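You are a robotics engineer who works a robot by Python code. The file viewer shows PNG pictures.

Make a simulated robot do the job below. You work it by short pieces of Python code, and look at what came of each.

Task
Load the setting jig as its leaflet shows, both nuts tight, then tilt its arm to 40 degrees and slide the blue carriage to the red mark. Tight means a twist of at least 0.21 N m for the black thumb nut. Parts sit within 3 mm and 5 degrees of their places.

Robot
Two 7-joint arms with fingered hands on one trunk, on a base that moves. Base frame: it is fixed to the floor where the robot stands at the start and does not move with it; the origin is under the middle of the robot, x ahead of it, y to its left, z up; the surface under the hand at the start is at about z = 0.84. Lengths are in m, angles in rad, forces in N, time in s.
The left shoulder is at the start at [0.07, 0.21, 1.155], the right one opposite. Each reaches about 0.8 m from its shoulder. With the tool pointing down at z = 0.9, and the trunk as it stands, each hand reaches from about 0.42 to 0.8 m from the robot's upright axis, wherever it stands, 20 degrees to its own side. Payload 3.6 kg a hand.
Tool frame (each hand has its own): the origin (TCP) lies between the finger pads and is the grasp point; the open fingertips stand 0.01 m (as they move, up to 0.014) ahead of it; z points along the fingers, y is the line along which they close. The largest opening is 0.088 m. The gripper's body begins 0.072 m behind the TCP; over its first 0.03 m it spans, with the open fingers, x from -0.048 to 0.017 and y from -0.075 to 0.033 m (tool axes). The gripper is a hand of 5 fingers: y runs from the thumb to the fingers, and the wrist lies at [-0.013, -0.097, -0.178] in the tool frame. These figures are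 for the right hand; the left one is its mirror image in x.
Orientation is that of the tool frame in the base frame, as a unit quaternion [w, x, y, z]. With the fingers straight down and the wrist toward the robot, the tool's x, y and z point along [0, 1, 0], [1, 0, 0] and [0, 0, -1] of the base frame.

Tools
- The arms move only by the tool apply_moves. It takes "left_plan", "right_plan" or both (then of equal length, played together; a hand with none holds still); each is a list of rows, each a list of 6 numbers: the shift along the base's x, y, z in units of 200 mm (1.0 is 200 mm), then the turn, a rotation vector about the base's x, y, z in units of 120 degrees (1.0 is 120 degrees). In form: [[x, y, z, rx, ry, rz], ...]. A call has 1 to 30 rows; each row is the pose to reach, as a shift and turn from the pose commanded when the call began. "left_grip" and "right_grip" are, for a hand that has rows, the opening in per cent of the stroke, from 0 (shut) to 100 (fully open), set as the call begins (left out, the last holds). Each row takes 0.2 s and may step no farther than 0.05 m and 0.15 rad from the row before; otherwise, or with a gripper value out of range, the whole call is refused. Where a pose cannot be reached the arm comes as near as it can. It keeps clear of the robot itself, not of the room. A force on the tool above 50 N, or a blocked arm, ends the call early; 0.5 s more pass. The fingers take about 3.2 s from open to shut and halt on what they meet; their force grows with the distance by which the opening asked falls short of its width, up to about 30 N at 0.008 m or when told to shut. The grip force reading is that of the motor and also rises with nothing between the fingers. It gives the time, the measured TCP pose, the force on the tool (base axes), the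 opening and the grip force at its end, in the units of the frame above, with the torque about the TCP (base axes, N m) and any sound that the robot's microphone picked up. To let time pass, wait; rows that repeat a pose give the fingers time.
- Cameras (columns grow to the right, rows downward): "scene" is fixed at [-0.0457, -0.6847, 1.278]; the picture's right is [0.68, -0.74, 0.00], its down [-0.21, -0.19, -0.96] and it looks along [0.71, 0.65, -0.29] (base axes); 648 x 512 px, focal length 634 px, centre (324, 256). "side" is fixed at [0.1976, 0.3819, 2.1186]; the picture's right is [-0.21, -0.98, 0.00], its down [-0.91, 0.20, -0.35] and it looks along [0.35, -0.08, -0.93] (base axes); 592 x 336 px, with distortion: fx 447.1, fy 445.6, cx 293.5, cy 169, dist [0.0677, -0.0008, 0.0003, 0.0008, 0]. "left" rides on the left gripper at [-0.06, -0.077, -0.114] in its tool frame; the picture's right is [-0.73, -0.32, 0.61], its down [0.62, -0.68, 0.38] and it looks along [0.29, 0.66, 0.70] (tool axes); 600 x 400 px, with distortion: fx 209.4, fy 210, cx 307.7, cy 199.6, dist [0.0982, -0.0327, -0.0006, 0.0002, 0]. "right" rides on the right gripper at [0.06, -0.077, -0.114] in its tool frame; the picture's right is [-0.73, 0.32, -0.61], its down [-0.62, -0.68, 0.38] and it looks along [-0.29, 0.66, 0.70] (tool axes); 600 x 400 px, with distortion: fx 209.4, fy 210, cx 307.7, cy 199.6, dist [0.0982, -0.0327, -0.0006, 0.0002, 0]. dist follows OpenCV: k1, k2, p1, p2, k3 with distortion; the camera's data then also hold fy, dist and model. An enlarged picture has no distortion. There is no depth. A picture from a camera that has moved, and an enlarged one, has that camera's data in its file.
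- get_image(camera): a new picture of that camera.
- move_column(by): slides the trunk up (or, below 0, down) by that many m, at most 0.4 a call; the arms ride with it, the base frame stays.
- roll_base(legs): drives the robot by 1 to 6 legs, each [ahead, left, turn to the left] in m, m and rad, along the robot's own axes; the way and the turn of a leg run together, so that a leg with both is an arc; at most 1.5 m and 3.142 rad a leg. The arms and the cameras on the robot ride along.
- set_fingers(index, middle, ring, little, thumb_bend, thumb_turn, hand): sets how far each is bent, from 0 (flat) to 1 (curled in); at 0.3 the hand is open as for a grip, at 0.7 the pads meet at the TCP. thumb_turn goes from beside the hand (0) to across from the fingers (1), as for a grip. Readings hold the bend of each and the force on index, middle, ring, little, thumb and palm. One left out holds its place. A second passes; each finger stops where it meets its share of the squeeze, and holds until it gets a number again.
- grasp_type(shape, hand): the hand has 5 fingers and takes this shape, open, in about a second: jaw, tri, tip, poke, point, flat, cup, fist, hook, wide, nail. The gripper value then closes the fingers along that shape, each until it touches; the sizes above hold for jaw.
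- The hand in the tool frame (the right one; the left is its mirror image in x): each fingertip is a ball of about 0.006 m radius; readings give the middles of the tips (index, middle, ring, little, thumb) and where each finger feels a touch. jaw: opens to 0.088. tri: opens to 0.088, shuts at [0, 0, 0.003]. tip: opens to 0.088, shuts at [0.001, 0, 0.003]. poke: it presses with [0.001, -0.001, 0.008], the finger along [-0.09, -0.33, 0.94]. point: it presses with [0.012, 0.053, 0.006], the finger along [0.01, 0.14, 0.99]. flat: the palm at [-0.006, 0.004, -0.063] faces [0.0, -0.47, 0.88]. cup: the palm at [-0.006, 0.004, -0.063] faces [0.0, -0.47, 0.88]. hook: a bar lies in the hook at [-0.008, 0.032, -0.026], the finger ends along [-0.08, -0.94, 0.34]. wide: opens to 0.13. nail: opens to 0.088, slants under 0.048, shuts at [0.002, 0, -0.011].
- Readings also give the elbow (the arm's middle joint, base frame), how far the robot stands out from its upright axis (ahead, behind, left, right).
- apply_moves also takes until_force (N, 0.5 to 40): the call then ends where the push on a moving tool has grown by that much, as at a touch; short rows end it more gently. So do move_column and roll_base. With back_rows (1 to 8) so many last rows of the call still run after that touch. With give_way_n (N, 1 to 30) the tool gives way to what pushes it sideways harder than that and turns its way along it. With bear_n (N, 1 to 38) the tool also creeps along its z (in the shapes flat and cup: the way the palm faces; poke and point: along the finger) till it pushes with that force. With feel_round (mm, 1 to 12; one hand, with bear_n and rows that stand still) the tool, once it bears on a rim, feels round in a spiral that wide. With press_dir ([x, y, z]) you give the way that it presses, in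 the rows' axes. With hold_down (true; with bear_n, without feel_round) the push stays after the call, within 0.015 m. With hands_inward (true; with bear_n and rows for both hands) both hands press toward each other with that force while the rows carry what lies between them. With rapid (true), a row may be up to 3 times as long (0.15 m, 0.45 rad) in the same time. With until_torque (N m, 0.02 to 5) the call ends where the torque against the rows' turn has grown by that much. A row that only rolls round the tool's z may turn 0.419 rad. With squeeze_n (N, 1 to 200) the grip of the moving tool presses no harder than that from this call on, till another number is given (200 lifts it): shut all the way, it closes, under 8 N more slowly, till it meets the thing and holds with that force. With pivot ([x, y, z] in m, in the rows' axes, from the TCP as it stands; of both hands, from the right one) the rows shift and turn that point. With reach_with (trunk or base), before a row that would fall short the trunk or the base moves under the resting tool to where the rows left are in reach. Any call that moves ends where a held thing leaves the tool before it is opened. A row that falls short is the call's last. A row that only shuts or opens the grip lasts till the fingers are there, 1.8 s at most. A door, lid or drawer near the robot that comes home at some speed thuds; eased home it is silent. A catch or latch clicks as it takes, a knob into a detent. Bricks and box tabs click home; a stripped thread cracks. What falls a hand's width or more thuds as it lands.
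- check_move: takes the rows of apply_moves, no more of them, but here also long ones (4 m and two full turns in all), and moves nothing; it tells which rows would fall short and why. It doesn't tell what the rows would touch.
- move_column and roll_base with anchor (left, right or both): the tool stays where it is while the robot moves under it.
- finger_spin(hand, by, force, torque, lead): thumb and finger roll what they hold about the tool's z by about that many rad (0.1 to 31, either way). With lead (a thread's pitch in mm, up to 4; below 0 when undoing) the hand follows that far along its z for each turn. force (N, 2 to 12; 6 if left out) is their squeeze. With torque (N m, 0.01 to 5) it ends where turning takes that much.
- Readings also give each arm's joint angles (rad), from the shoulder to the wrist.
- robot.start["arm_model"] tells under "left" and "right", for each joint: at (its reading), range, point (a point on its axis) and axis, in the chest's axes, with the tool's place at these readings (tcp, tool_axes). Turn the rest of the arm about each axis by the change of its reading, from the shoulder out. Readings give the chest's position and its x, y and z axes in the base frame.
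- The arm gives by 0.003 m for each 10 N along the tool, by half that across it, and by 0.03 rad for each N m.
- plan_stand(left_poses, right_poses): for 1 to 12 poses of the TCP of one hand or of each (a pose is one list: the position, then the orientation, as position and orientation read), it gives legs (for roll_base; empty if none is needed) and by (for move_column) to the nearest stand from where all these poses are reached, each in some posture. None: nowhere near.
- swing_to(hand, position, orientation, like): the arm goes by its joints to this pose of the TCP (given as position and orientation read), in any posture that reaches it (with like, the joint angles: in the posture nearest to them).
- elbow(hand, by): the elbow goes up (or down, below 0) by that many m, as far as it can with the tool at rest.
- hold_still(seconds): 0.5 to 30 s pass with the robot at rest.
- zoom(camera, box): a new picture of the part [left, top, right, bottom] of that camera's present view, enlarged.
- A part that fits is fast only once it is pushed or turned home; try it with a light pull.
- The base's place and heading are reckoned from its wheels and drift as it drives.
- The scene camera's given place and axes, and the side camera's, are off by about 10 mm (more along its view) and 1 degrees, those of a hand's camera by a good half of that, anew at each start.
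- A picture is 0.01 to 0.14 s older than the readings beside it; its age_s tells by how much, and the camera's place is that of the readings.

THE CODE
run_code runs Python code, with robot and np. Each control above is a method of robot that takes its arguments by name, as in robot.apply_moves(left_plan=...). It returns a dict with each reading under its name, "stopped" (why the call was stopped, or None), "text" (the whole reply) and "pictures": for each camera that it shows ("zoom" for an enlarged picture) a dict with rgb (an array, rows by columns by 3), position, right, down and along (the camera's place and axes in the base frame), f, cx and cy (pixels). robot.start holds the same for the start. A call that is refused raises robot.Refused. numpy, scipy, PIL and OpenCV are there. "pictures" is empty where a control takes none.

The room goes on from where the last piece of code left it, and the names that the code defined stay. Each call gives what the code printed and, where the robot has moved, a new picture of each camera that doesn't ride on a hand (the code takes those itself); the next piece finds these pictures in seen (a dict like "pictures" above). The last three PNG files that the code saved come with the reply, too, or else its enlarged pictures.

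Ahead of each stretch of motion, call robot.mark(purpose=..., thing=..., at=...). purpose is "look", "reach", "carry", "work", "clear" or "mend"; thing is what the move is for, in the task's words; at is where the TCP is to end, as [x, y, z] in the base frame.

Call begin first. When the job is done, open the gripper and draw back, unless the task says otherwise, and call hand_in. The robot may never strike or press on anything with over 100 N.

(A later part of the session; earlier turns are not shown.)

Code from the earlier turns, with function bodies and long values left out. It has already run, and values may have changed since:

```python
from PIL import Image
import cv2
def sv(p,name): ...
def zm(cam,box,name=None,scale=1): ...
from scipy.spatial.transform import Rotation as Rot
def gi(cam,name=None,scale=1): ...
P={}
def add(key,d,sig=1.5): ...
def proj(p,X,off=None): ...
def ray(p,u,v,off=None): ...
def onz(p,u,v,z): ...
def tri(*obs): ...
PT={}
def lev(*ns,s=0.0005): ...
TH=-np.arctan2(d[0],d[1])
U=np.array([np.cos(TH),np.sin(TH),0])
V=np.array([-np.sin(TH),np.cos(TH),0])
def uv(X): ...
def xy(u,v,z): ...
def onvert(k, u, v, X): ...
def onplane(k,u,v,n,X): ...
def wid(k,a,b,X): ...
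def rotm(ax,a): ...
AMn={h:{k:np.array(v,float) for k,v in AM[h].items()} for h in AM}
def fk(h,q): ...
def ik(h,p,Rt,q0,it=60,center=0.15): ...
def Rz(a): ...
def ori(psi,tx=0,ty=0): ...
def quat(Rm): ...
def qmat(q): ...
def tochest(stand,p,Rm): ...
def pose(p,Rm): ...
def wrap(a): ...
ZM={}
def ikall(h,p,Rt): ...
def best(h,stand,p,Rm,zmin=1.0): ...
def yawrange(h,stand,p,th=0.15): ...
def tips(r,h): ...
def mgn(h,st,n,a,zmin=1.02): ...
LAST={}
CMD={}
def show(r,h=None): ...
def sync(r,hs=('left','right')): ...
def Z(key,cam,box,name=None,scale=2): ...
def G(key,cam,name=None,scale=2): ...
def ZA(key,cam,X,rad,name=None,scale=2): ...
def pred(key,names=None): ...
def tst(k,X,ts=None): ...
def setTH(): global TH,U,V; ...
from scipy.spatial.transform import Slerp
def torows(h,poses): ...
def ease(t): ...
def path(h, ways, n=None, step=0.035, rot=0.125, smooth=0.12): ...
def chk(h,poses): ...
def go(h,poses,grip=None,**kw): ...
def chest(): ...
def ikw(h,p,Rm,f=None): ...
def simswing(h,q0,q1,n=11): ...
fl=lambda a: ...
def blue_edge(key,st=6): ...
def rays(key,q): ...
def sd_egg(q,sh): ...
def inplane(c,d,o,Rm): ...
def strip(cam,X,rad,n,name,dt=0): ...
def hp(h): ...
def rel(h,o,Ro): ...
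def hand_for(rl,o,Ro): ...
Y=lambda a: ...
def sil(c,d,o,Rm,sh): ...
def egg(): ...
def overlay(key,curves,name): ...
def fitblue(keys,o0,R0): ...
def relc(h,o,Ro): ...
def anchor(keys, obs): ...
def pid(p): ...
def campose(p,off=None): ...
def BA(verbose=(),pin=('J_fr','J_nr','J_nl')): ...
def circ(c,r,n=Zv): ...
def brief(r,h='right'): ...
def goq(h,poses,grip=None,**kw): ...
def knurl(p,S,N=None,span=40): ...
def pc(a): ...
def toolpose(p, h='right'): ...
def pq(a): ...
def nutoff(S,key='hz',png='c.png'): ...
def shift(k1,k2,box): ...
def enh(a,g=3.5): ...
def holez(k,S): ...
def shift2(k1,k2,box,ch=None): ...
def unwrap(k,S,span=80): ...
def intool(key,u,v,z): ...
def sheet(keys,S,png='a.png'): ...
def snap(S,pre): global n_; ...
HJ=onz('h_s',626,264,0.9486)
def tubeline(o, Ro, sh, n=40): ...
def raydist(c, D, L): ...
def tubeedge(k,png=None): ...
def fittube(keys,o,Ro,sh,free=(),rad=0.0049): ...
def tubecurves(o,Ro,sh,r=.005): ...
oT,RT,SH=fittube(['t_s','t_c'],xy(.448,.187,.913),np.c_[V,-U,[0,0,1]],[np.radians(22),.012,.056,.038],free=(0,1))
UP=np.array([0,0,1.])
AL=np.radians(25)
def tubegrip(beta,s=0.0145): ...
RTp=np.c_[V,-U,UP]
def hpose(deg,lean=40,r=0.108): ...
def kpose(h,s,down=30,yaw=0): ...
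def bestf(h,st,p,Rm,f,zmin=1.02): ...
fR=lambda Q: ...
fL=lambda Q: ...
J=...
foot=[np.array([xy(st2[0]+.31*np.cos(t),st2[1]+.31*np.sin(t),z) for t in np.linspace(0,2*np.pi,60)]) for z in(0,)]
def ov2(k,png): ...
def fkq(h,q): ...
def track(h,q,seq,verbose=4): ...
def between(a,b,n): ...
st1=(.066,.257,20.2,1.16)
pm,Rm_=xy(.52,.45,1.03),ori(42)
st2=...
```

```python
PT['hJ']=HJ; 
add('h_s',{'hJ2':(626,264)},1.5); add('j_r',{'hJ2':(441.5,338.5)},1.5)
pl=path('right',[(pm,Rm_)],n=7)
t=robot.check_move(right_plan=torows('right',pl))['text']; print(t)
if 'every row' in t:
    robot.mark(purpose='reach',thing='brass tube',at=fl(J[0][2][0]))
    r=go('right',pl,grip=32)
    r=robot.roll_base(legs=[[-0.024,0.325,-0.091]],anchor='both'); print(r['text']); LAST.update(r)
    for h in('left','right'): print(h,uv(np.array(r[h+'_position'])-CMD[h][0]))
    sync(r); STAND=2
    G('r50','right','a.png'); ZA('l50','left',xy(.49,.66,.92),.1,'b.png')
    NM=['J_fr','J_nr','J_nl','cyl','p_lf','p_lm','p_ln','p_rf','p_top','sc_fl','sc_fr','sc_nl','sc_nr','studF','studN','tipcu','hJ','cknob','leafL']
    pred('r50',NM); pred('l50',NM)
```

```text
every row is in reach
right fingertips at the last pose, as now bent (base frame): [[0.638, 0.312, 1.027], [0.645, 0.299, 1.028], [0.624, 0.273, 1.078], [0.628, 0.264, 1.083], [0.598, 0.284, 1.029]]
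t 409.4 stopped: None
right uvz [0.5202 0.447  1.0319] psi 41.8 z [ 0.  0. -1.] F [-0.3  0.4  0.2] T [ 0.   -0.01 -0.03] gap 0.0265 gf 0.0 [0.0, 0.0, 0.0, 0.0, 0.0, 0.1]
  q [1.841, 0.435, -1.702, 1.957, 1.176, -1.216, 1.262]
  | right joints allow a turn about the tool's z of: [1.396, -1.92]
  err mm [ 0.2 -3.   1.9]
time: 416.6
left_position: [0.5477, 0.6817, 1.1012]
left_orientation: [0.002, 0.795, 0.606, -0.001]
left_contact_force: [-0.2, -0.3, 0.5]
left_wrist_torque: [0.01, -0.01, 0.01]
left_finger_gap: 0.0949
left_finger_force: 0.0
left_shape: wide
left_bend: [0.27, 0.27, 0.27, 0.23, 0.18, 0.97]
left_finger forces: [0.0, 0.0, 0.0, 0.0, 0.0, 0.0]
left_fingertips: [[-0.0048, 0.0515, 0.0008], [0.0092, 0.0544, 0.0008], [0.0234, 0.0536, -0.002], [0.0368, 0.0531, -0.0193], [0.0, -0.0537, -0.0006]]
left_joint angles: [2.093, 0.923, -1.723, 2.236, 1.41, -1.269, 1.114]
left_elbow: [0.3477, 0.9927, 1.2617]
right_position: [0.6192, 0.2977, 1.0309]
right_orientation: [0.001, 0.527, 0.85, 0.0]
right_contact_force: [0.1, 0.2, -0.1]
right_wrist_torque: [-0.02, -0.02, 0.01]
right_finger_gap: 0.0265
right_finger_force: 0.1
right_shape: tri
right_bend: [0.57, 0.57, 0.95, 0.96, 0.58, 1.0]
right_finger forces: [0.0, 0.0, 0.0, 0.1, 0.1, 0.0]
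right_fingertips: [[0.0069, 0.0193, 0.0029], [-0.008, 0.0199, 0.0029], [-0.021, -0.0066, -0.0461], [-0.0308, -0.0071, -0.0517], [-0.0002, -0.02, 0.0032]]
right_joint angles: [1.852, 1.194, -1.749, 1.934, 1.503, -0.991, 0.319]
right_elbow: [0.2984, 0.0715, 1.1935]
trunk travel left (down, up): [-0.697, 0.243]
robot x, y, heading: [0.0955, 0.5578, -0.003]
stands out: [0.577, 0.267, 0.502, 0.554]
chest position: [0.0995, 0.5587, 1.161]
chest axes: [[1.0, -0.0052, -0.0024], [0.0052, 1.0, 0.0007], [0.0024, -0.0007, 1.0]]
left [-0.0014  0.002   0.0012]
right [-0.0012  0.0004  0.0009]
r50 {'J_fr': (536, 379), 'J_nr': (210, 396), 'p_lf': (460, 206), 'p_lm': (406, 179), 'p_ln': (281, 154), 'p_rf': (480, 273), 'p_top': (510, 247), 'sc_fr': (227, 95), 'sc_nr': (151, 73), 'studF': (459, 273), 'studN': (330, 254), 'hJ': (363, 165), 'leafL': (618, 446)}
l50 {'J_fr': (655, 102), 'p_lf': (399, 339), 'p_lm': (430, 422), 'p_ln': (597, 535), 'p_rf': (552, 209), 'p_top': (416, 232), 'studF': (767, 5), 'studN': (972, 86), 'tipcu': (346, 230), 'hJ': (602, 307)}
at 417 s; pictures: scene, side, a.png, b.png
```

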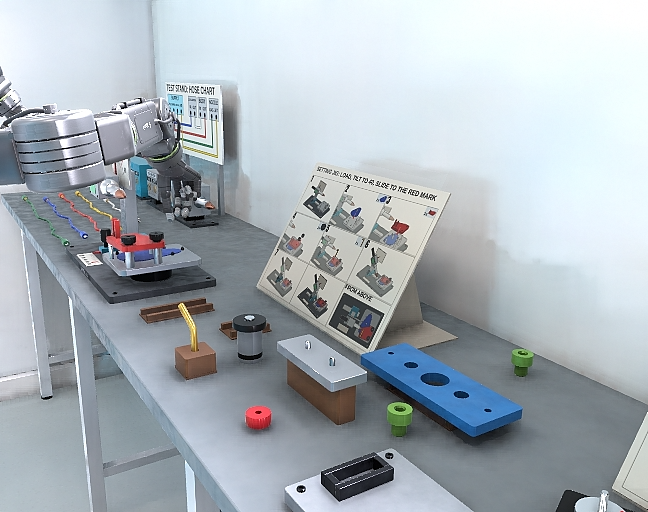

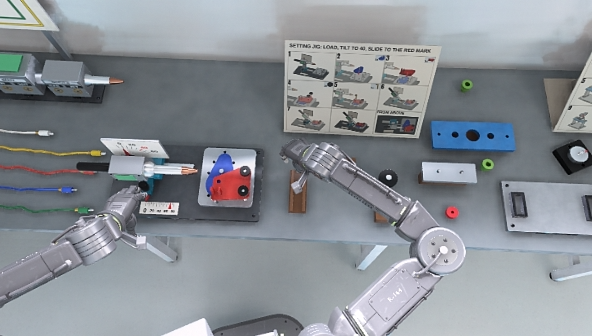

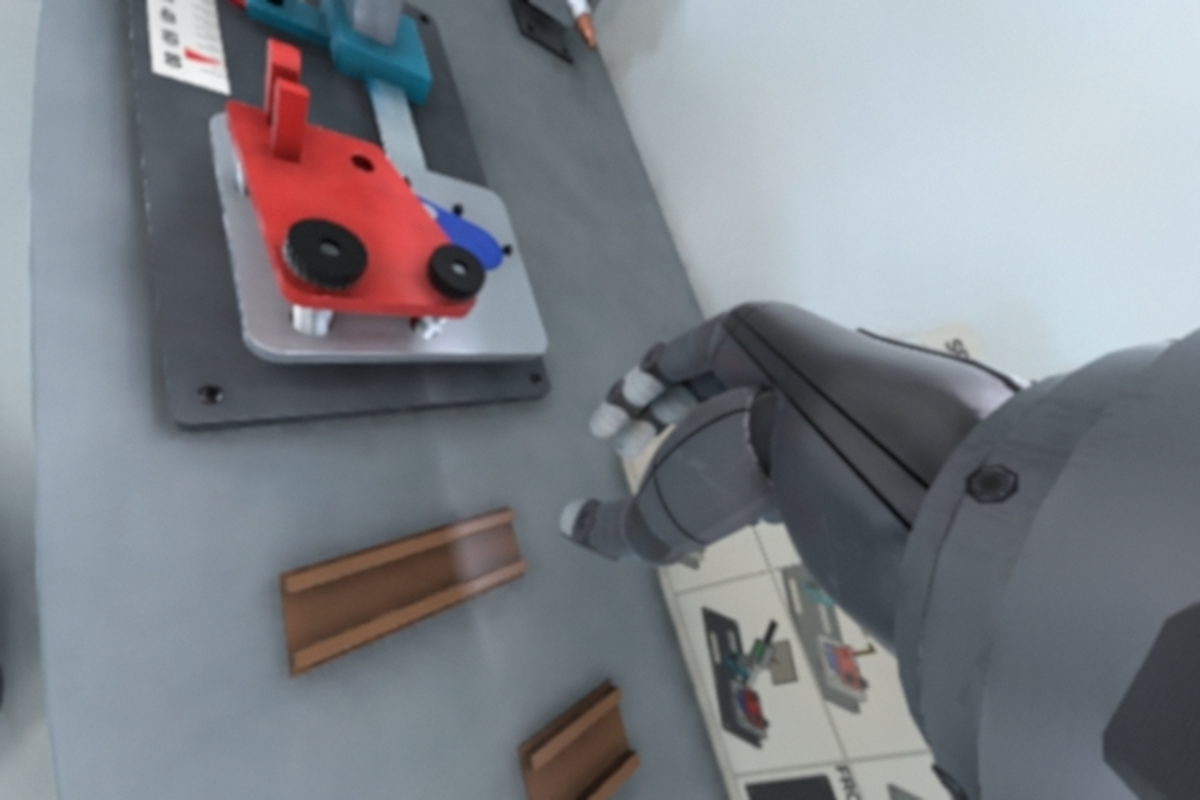

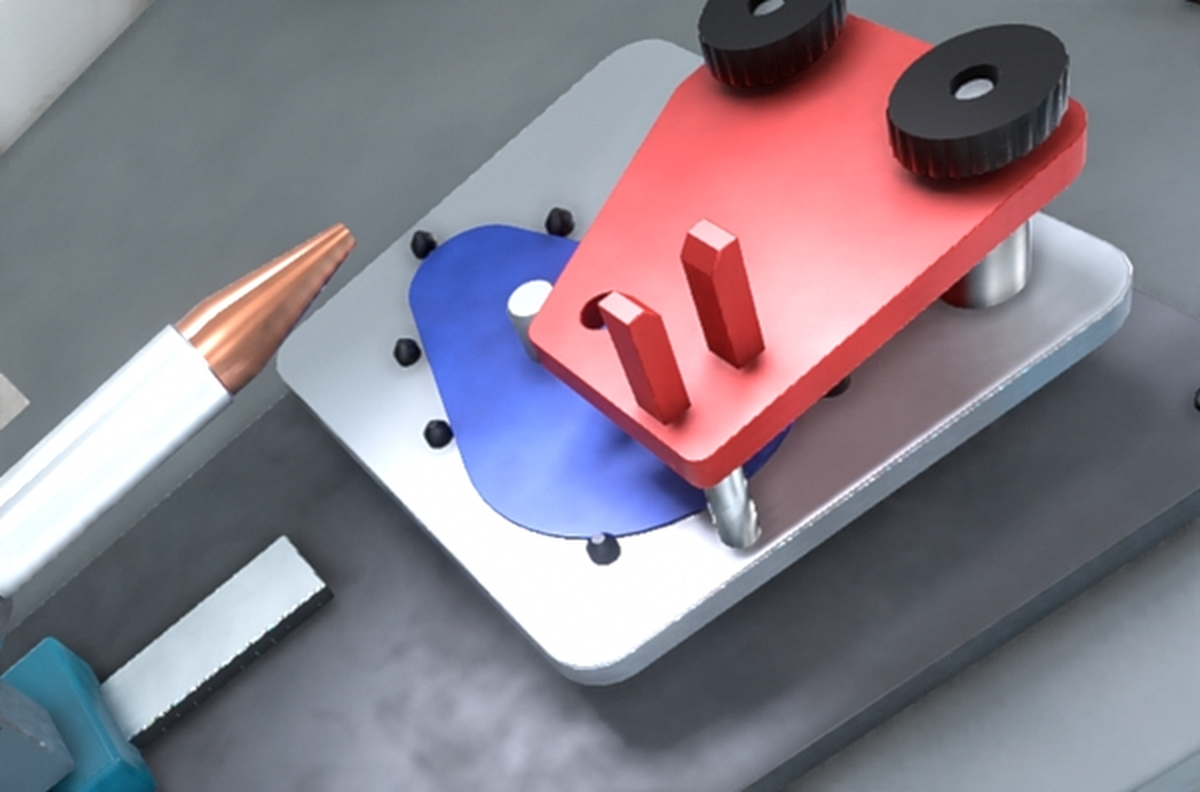

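```python
rl=tubegrip(15); RTl=rotm(-U,np.radians(2))@RTp; print(uv(RTl[:,2]))
oTl=xy(.4484,.1866,.9111)
pg,Rg=hand_for(rl,oTl,RTl); off=-U*.0005+V*.0015; pgc=pg+off
pl=path('right',[(pgc-Rg[:,2]*.07+V*.03,Rg),(pgc-Rg[:,2]*.03,Rg)],n=13)+[(pgc-Rg[:,2]*d,Rg) for d in(.019,.009,.003,0)]
t=robot.check_move(right_plan=torows('right',pl+[J[1][2]]+between(J[1][2],(J[2][2][0]-V*.08,J[2][2][1]),8)+[J[2][2],J[3][2]]))['text']; print(t)
if 'every row' in t:
    robot.mark(purpose='reach',thing='brass tube',at=fl(pgc))
    r=go('right',pl)
    Xg=pg
    ZA('g_s','side',Xg,.04,'a.png'); ZA('g_c','scene',Xg,.04,'b.png'); ZA('g_r','right',Xg,.045,'c.png')
    for k in('g_s','g_c','g_r'): print(k,proj(k,tips(LAST,'right')[[0,1,4]]).round().tolist())
    overlay('g_r',tubecurves(oT,RT,[.4583,.0139,.055,.038]),'c.png')
```

```text
[0.     0.0349 0.9994]
every row is in reach
right fingertips at the last pose, as now bent (base frame): [[0.637, 0.526, 0.982], [0.651, 0.523, 0.976], [0.669, 0.479, 1.007], [0.679, 0.473, 1.008], [0.629, 0.489, 0.97]]
t 421.1 stopped: None
right uvz [0.4484 0.2016 0.9176] psi -5.9 z [ 0.2546  0.3742 -0.8917] F [ 0.6 -0.3  0.9] T [ 0.04  0.02 -0.01] gap 0.0265 gf 0.0 [0.0, 0.0, 0.0, 0.0, 0.1, 0.0]
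  q [1.808, 2.063, -2.082, 2.051, 1.311, -0.394, 0.513]
  | right joints allow a turn about the tool's z of: [1.396, 0.0]
  err mm [ 1.   0.9 -0.9]
g_s [[524.0, 161.0], [631.0, 176.0], [535.0, 498.0]]
g_c [[851.0, 386.0], [926.0, 506.0], [412.0, 630.0]]
g_r [[578.0, 247.0], [664.0, 315.0], [499.0, 549.0]]
at 421 s; pictures: scene, side, a.png, b.png, c.png
```

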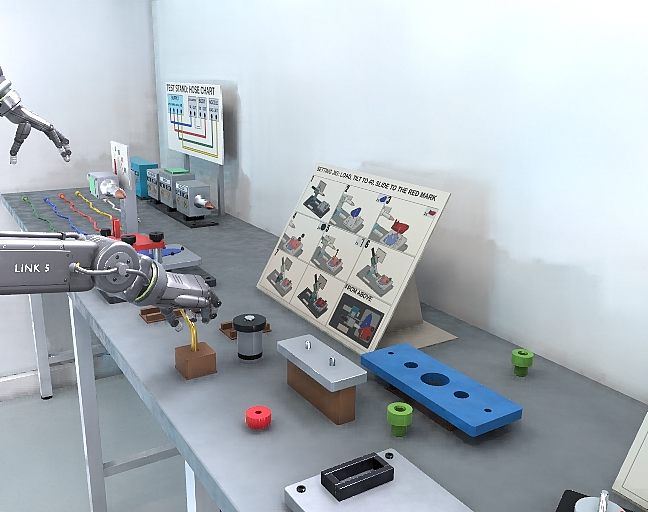

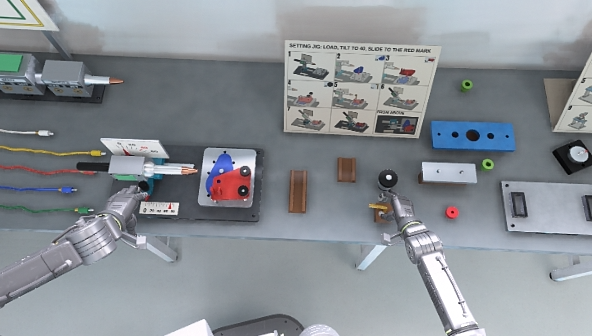

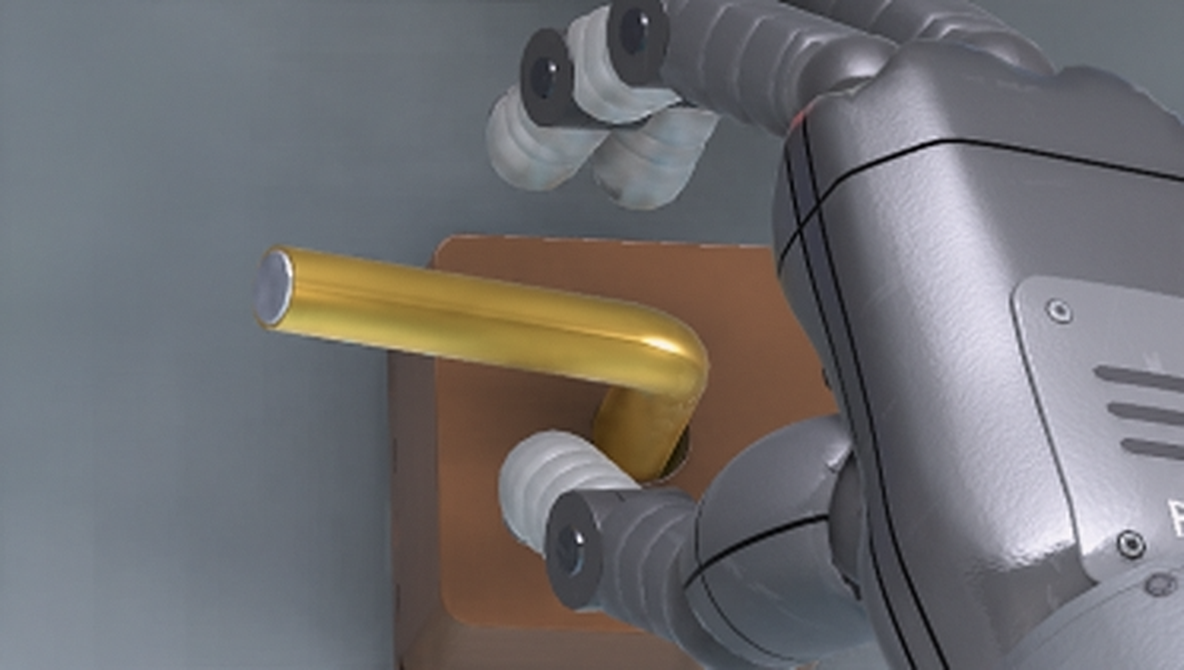

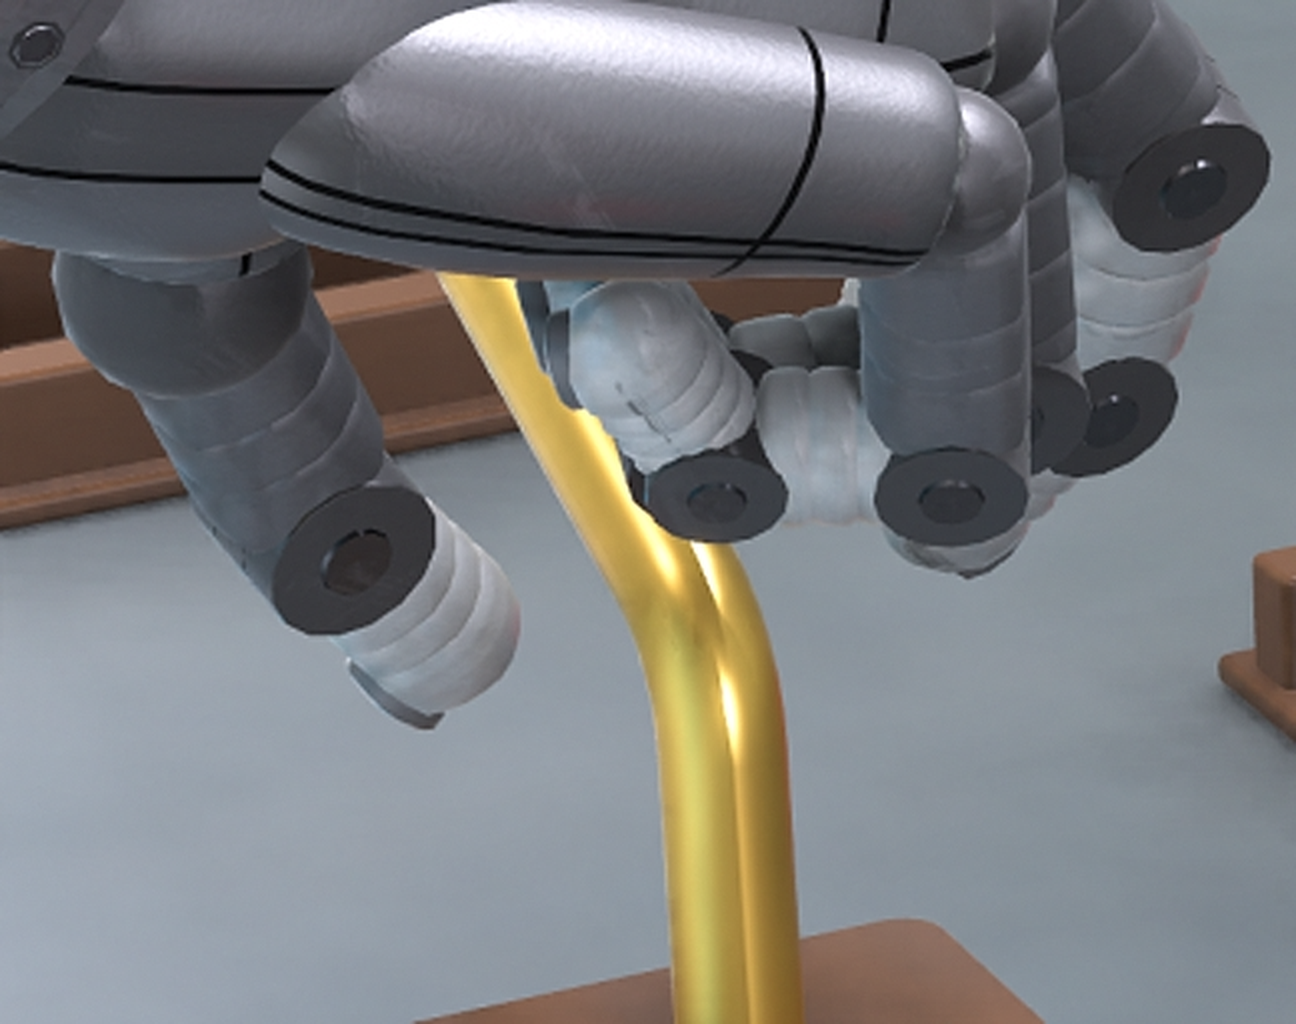

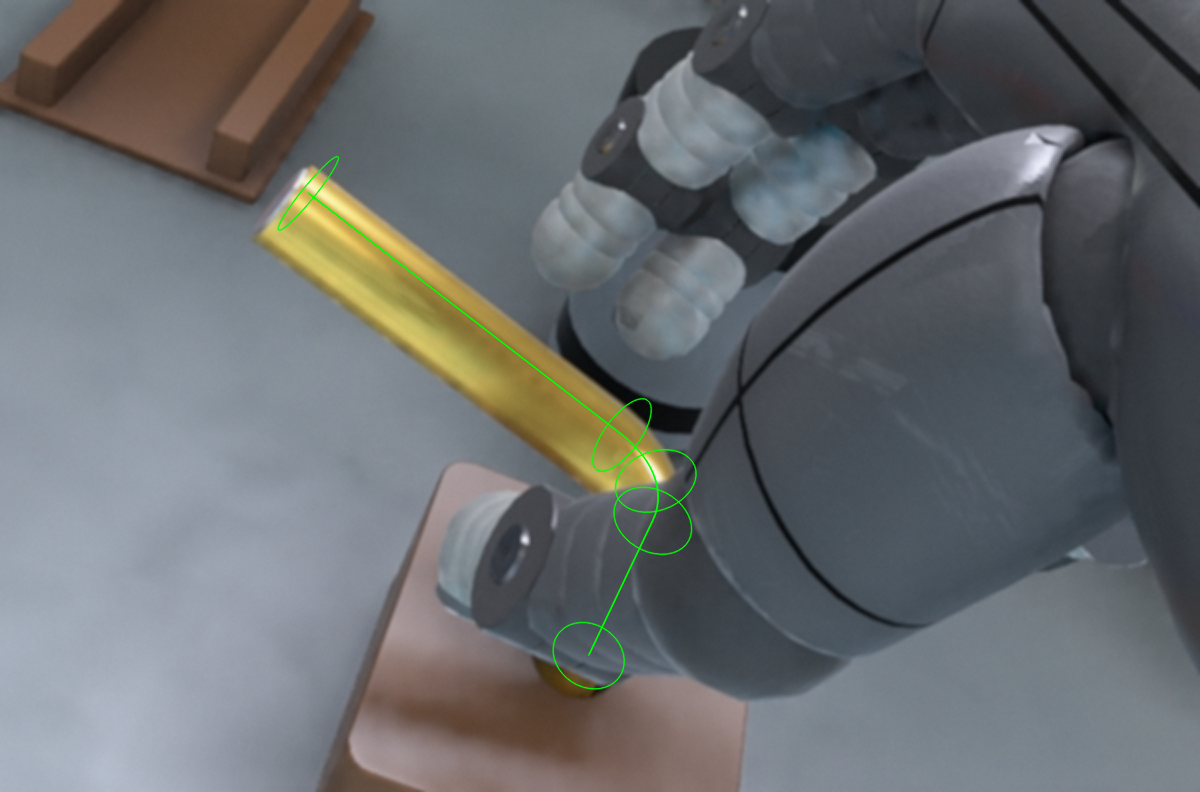

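```python
T=tips(LAST,'right'); dv=tri(('g_s',535+10,498-15),('g_c',412+28,630-3))-T[4]; print('true - read',uv(dv))
ptrue=np.array(LAST['right_position'])+dv; e=pg-ptrue; print('needed',uv(e),Rg.T@e)
pg2=pgc+e
r=goq('right',[(pg2,Rg)]*8,grip=0,squeeze_n=10)
print(r['right_fingertips'],r['right_finger_gap'],r['right_finger_force'])
ZA('g_s2','side',Xg,.04,'a.png'); ZA('g_c2','scene',Xg-UP*.015,.04,'b.png'); ZA('g_r2','right',Xg,.045,'c.png');
```

```text
true - read [ 0.0018 -0.0012  0.0003]
needed [-0.0024 -0.0012  0.0006] [-0.0009 -0.002  -0.0016]
t 423.3 psi -5.9 F [-0.7 -0.5  0.3] T [-0.03, -0.01, -0.02] [5.3, 4.9, 0.1, 0.1, 10.1, 0.0] [[6.9, 5.2, 4.2], [-7.3, 5.8, 2.4], None, None, [0.0, -5.4, 3.3]]  []
[[0.0063, 0.0083, 0.0038], [-0.0076, 0.0087, 0.0027], [-0.0215, -0.0061, -0.0517], [-0.0304, -0.0073, -0.0569], [0.0002, -0.0077, 0.0037]] 0.0042 10.2
at 423 s; pictures: scene, side, a.png, b.png, c.png
```

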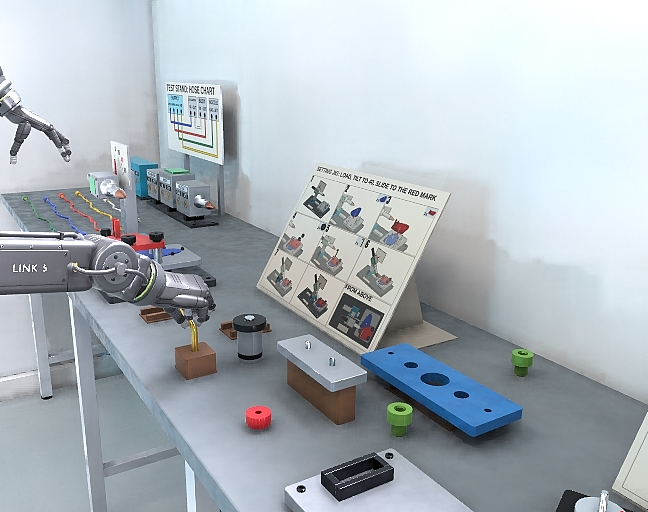

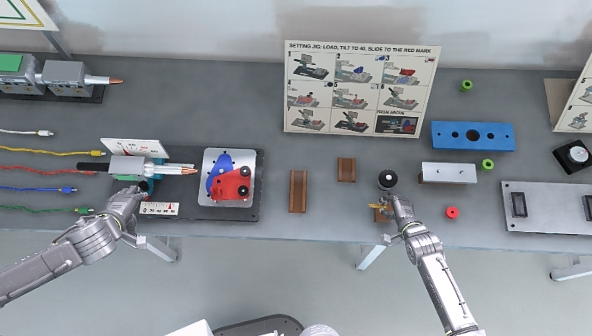

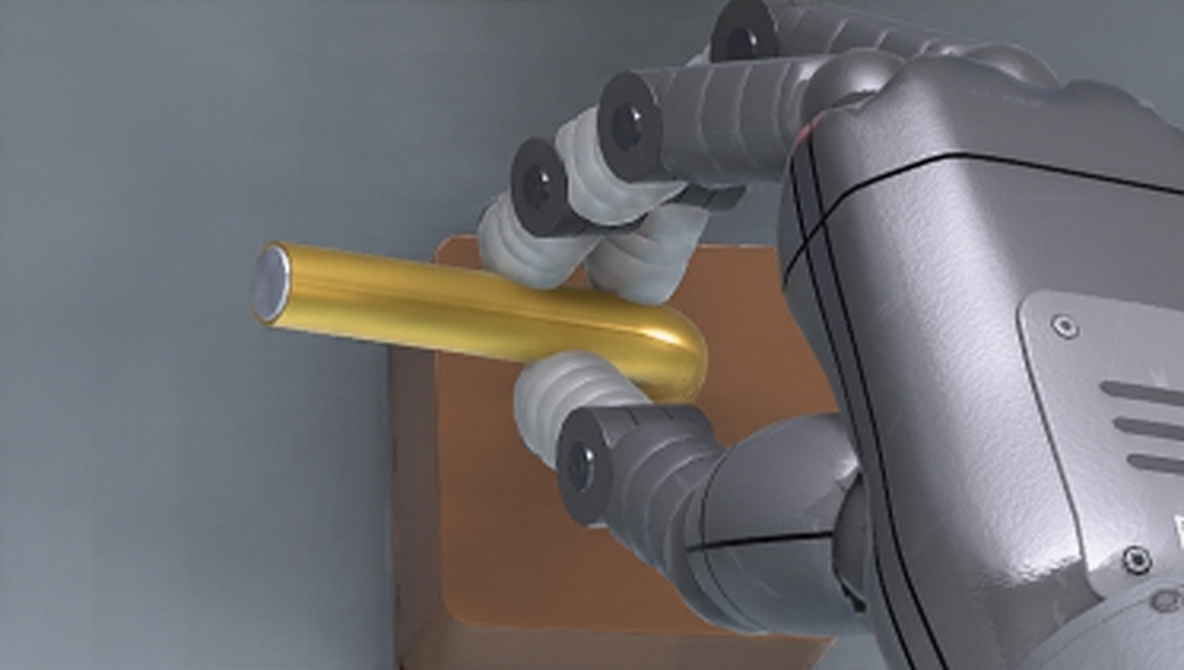

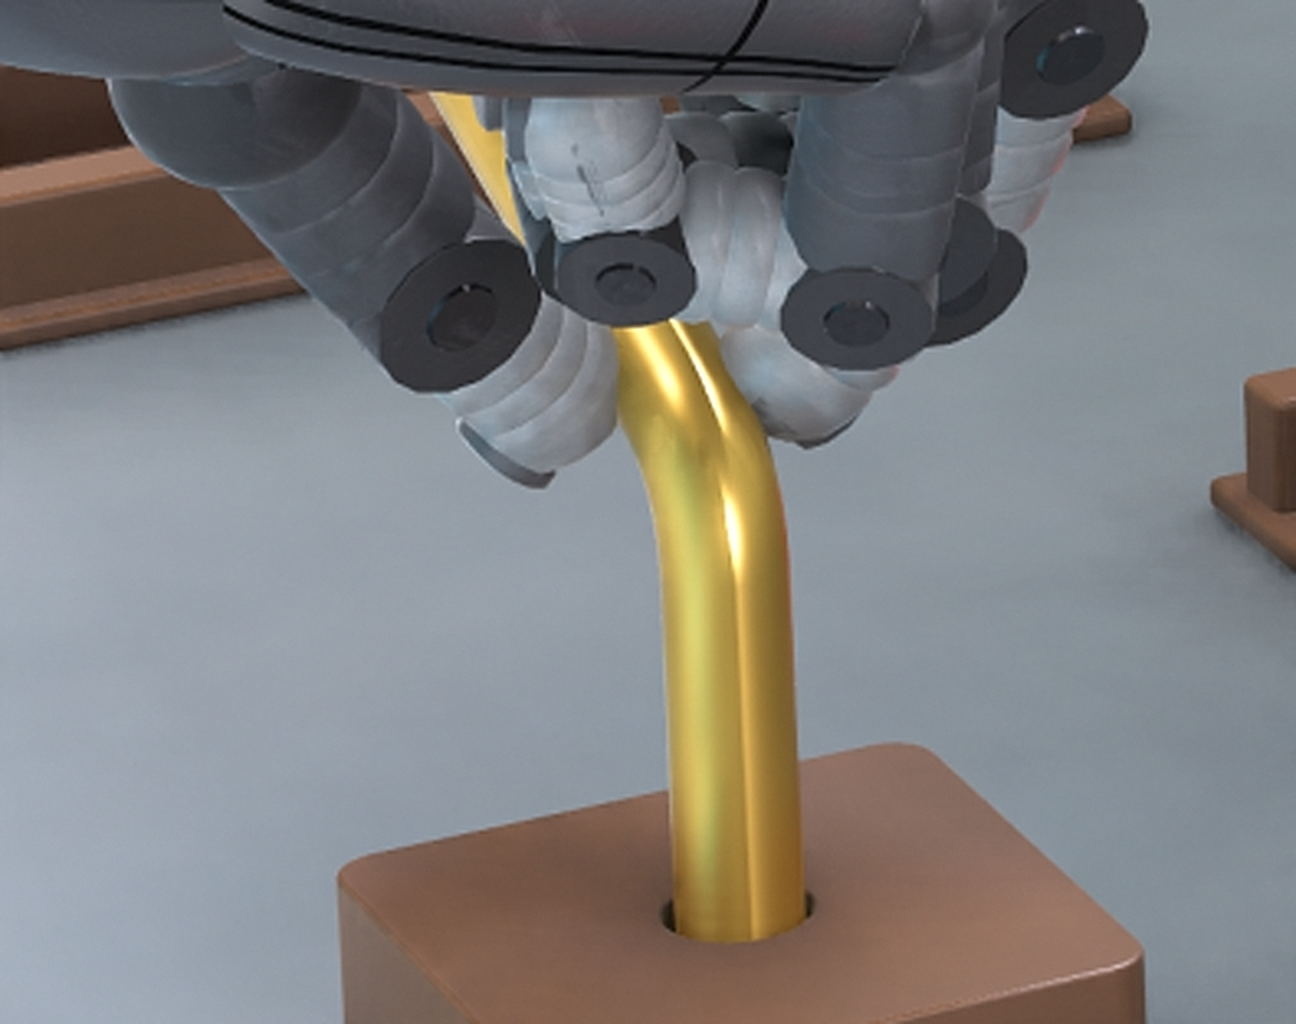

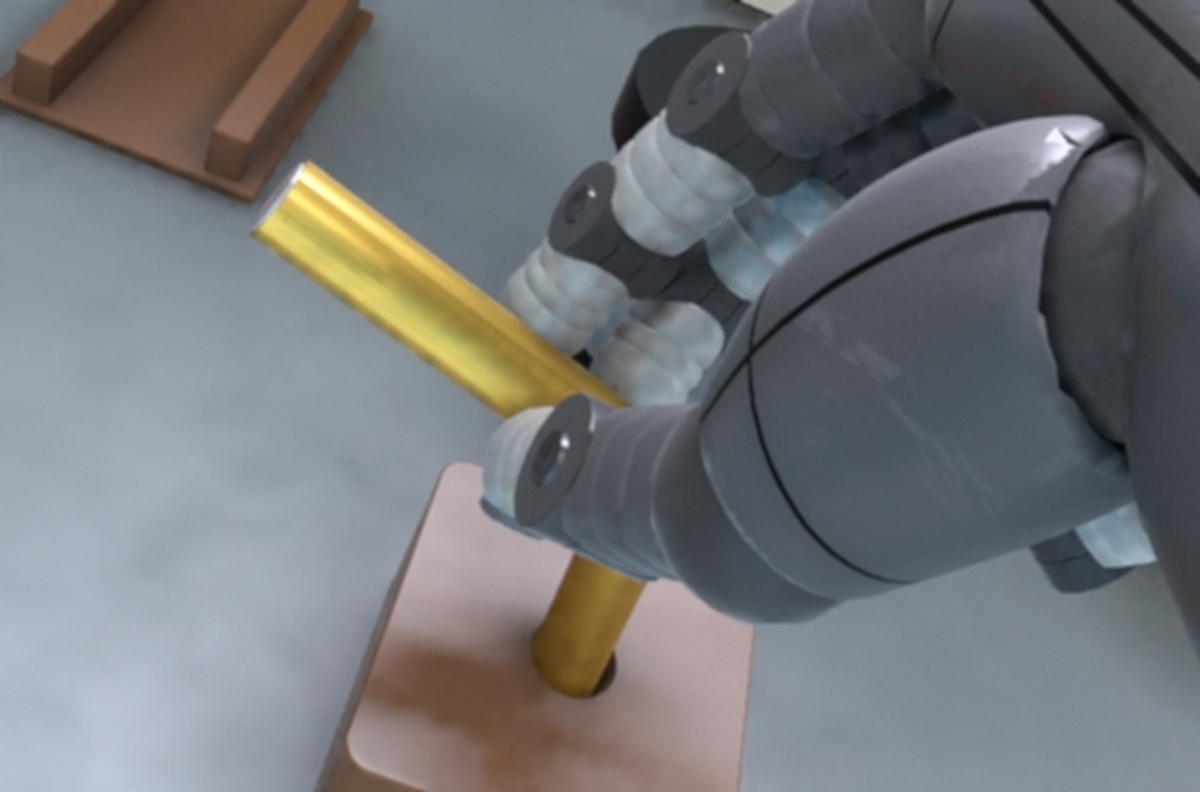

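```python
robot.mark(purpose='carry',thing='brass tube',at=fl(J[3][2][0]))
r=goq('right',[(pg2+UP*d+V*(d*.025-.0004),Rg) for d in(.003,.008,.014,.021,.028,.036,.045)])
Xl=xy(.448,.195,.93)
ZA('u_s','side',Xl+UP*.01,.045,'a.png'); ZA('u_c','scene',Xl,.06,'b.png'); ZA('u_r','right',Xl+UP*.01,.06,'c.png');
```

```text
t 425.3 psi -6.1 F [-0.5  1.  -0.6] T [-0.03, 0.02, -0.01] [5.4, 4.7, 0.0, 0.0, 10.0, 0.0] [[7.1, 4.8, 3.9], [-7.7, 6.0, 3.6], None, None, [-0.6, -4.9, 3.0]]  []
at 425 s; pictures: scene, side, a.png, b.png, c.png
```

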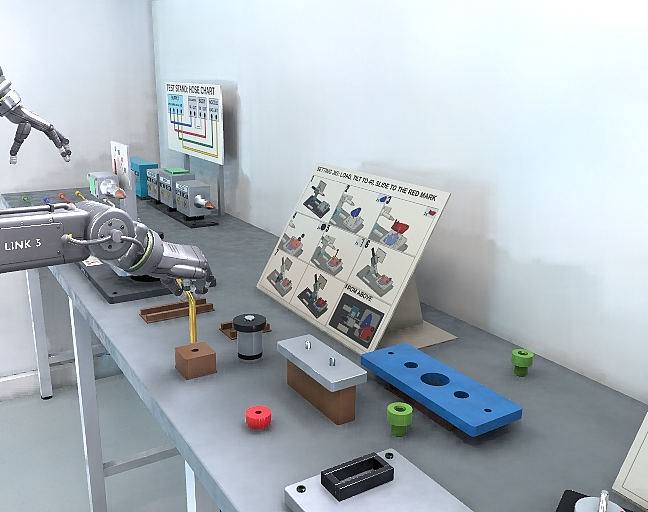

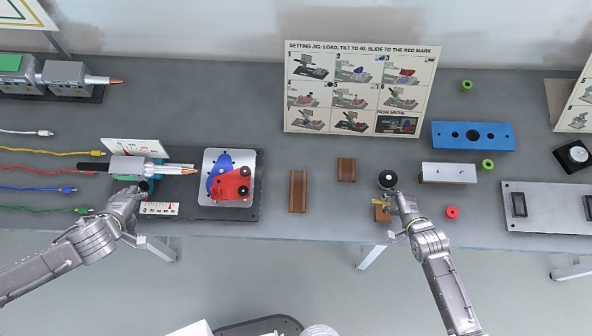

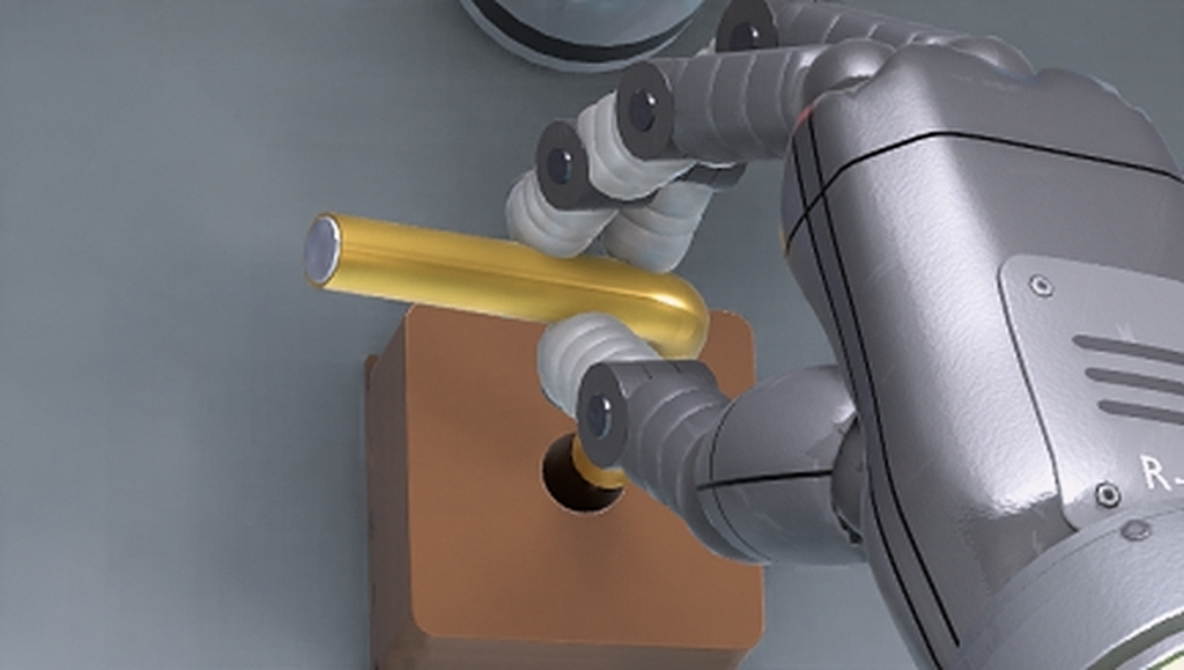

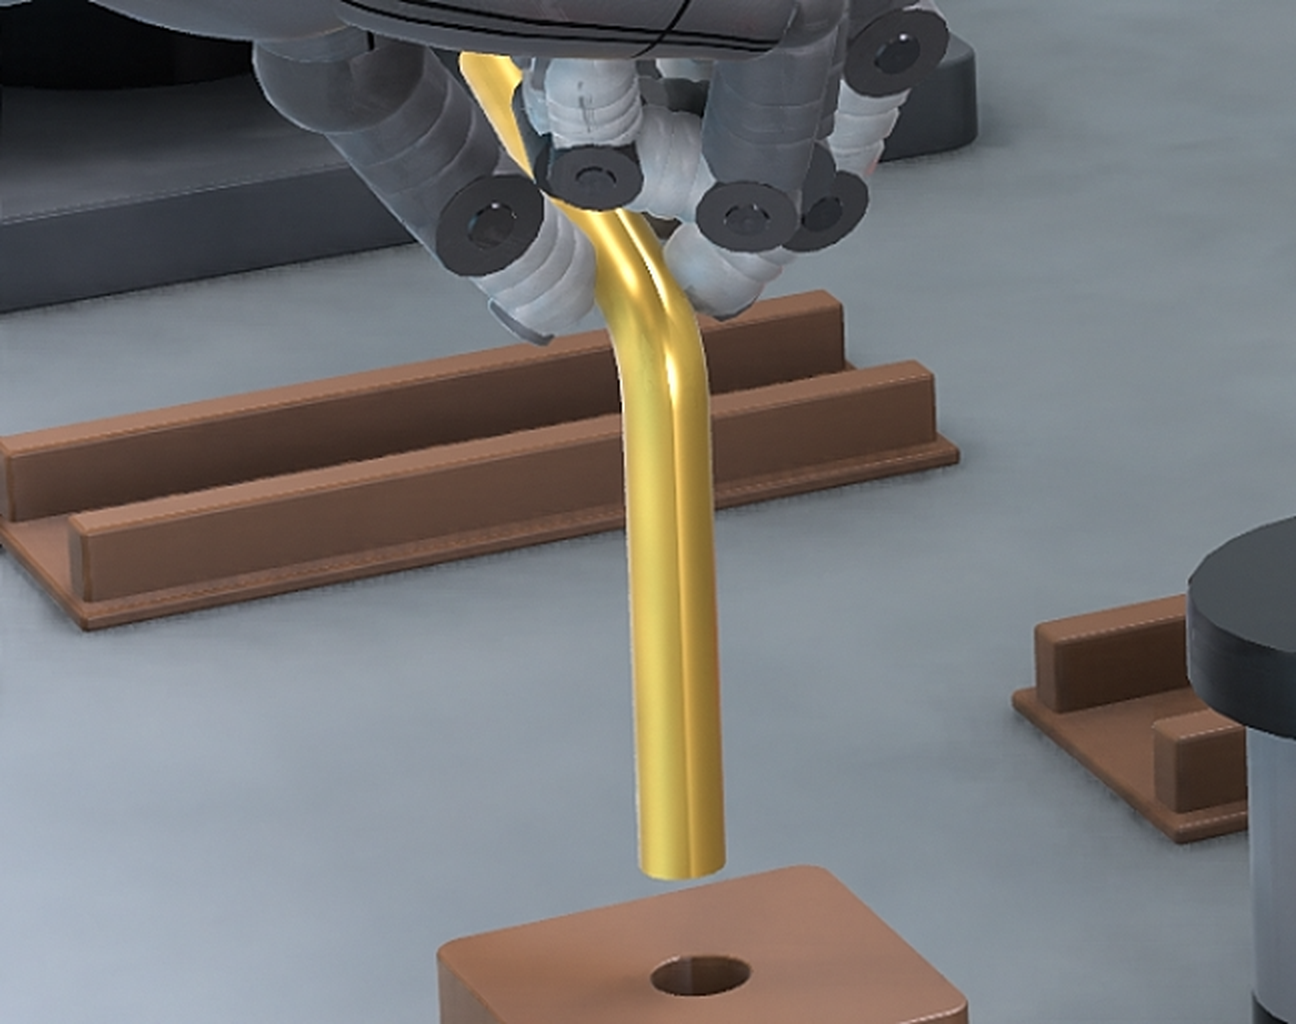

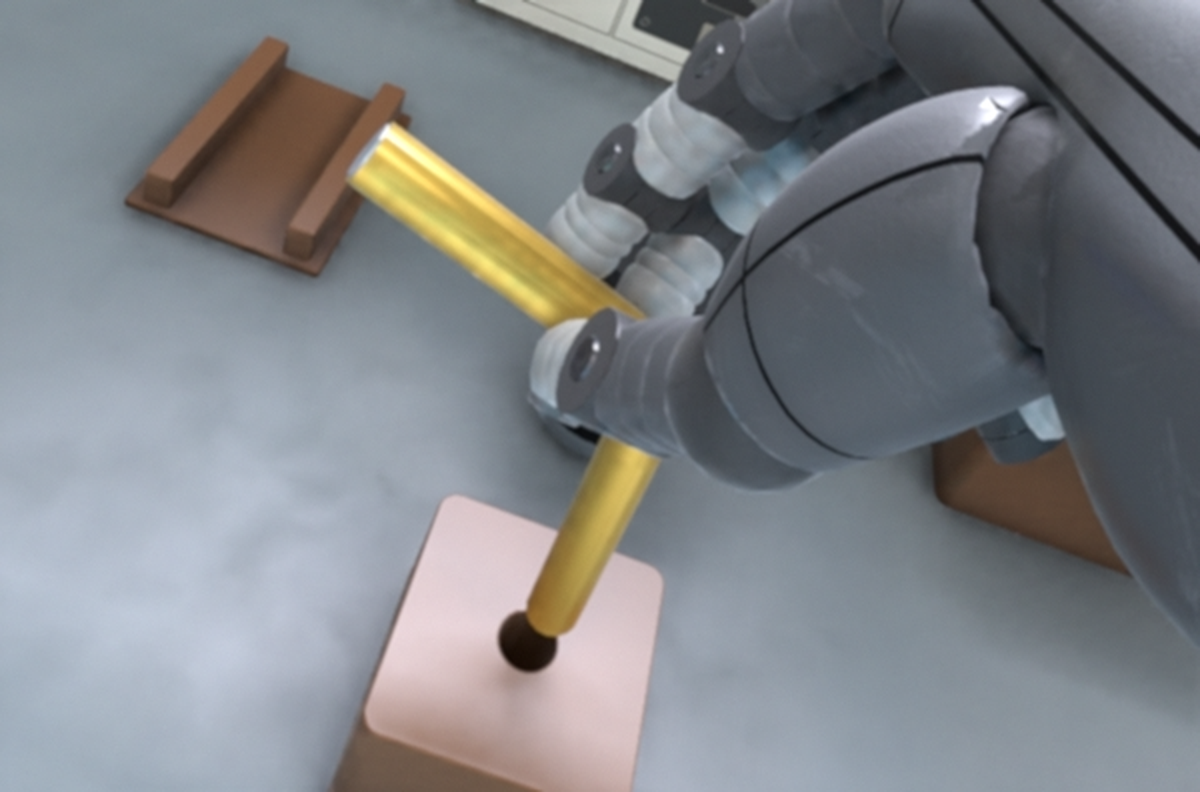

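```python
BH=tri(('t_s',694,393),('t_c',743,871))
E1=tri(('u_s',607,455),('u_c',682,866)); print('leg end',uv(E1))
anchor(['u_r'],[('u_r',BH,528,641),('u_r',E1,552,611)])
E2=tri(('u_s',322,250),('u_r',369,151)); print('arm end',uv(E2))
o1,R1,S1=fittube(['u_s','u_c','u_r'],oTl+UP*.045+V*.001,RTl,[AL,.014,.055,.068],free=(0,),rad=.0048)
print('leg length',(o1-E1)@R1[:,2],uv(o1-E1),'arm',np.linalg.norm(E2-o1))
S1[3]=(o1-E1)@R1[:,2]
for k,f in zip(('u_s','u_c','u_r'),'abc'): overlay(k,tubecurves(o1,R1,S1),f+'.png')
```

```text
leg end [0.4466 0.1844 0.8893]
anchor [ 0.0026 -0.0011  0.0016]
arm end [0.4476 0.2384 0.9768]
tube [0.4484 0.1869 0.9552] leg [0.026 0.048 0.999] arm [-0.036  0.998 -0.047] r 0.00463 [0.454 0.014 0.055 0.068] [146, 336, 195] med 0.42
leg length 0.06597709597072753 [0.0018 0.0024 0.0659] arm 0.05594002900048958
at 425 s; pictures: a.png, b.png, c.png
```

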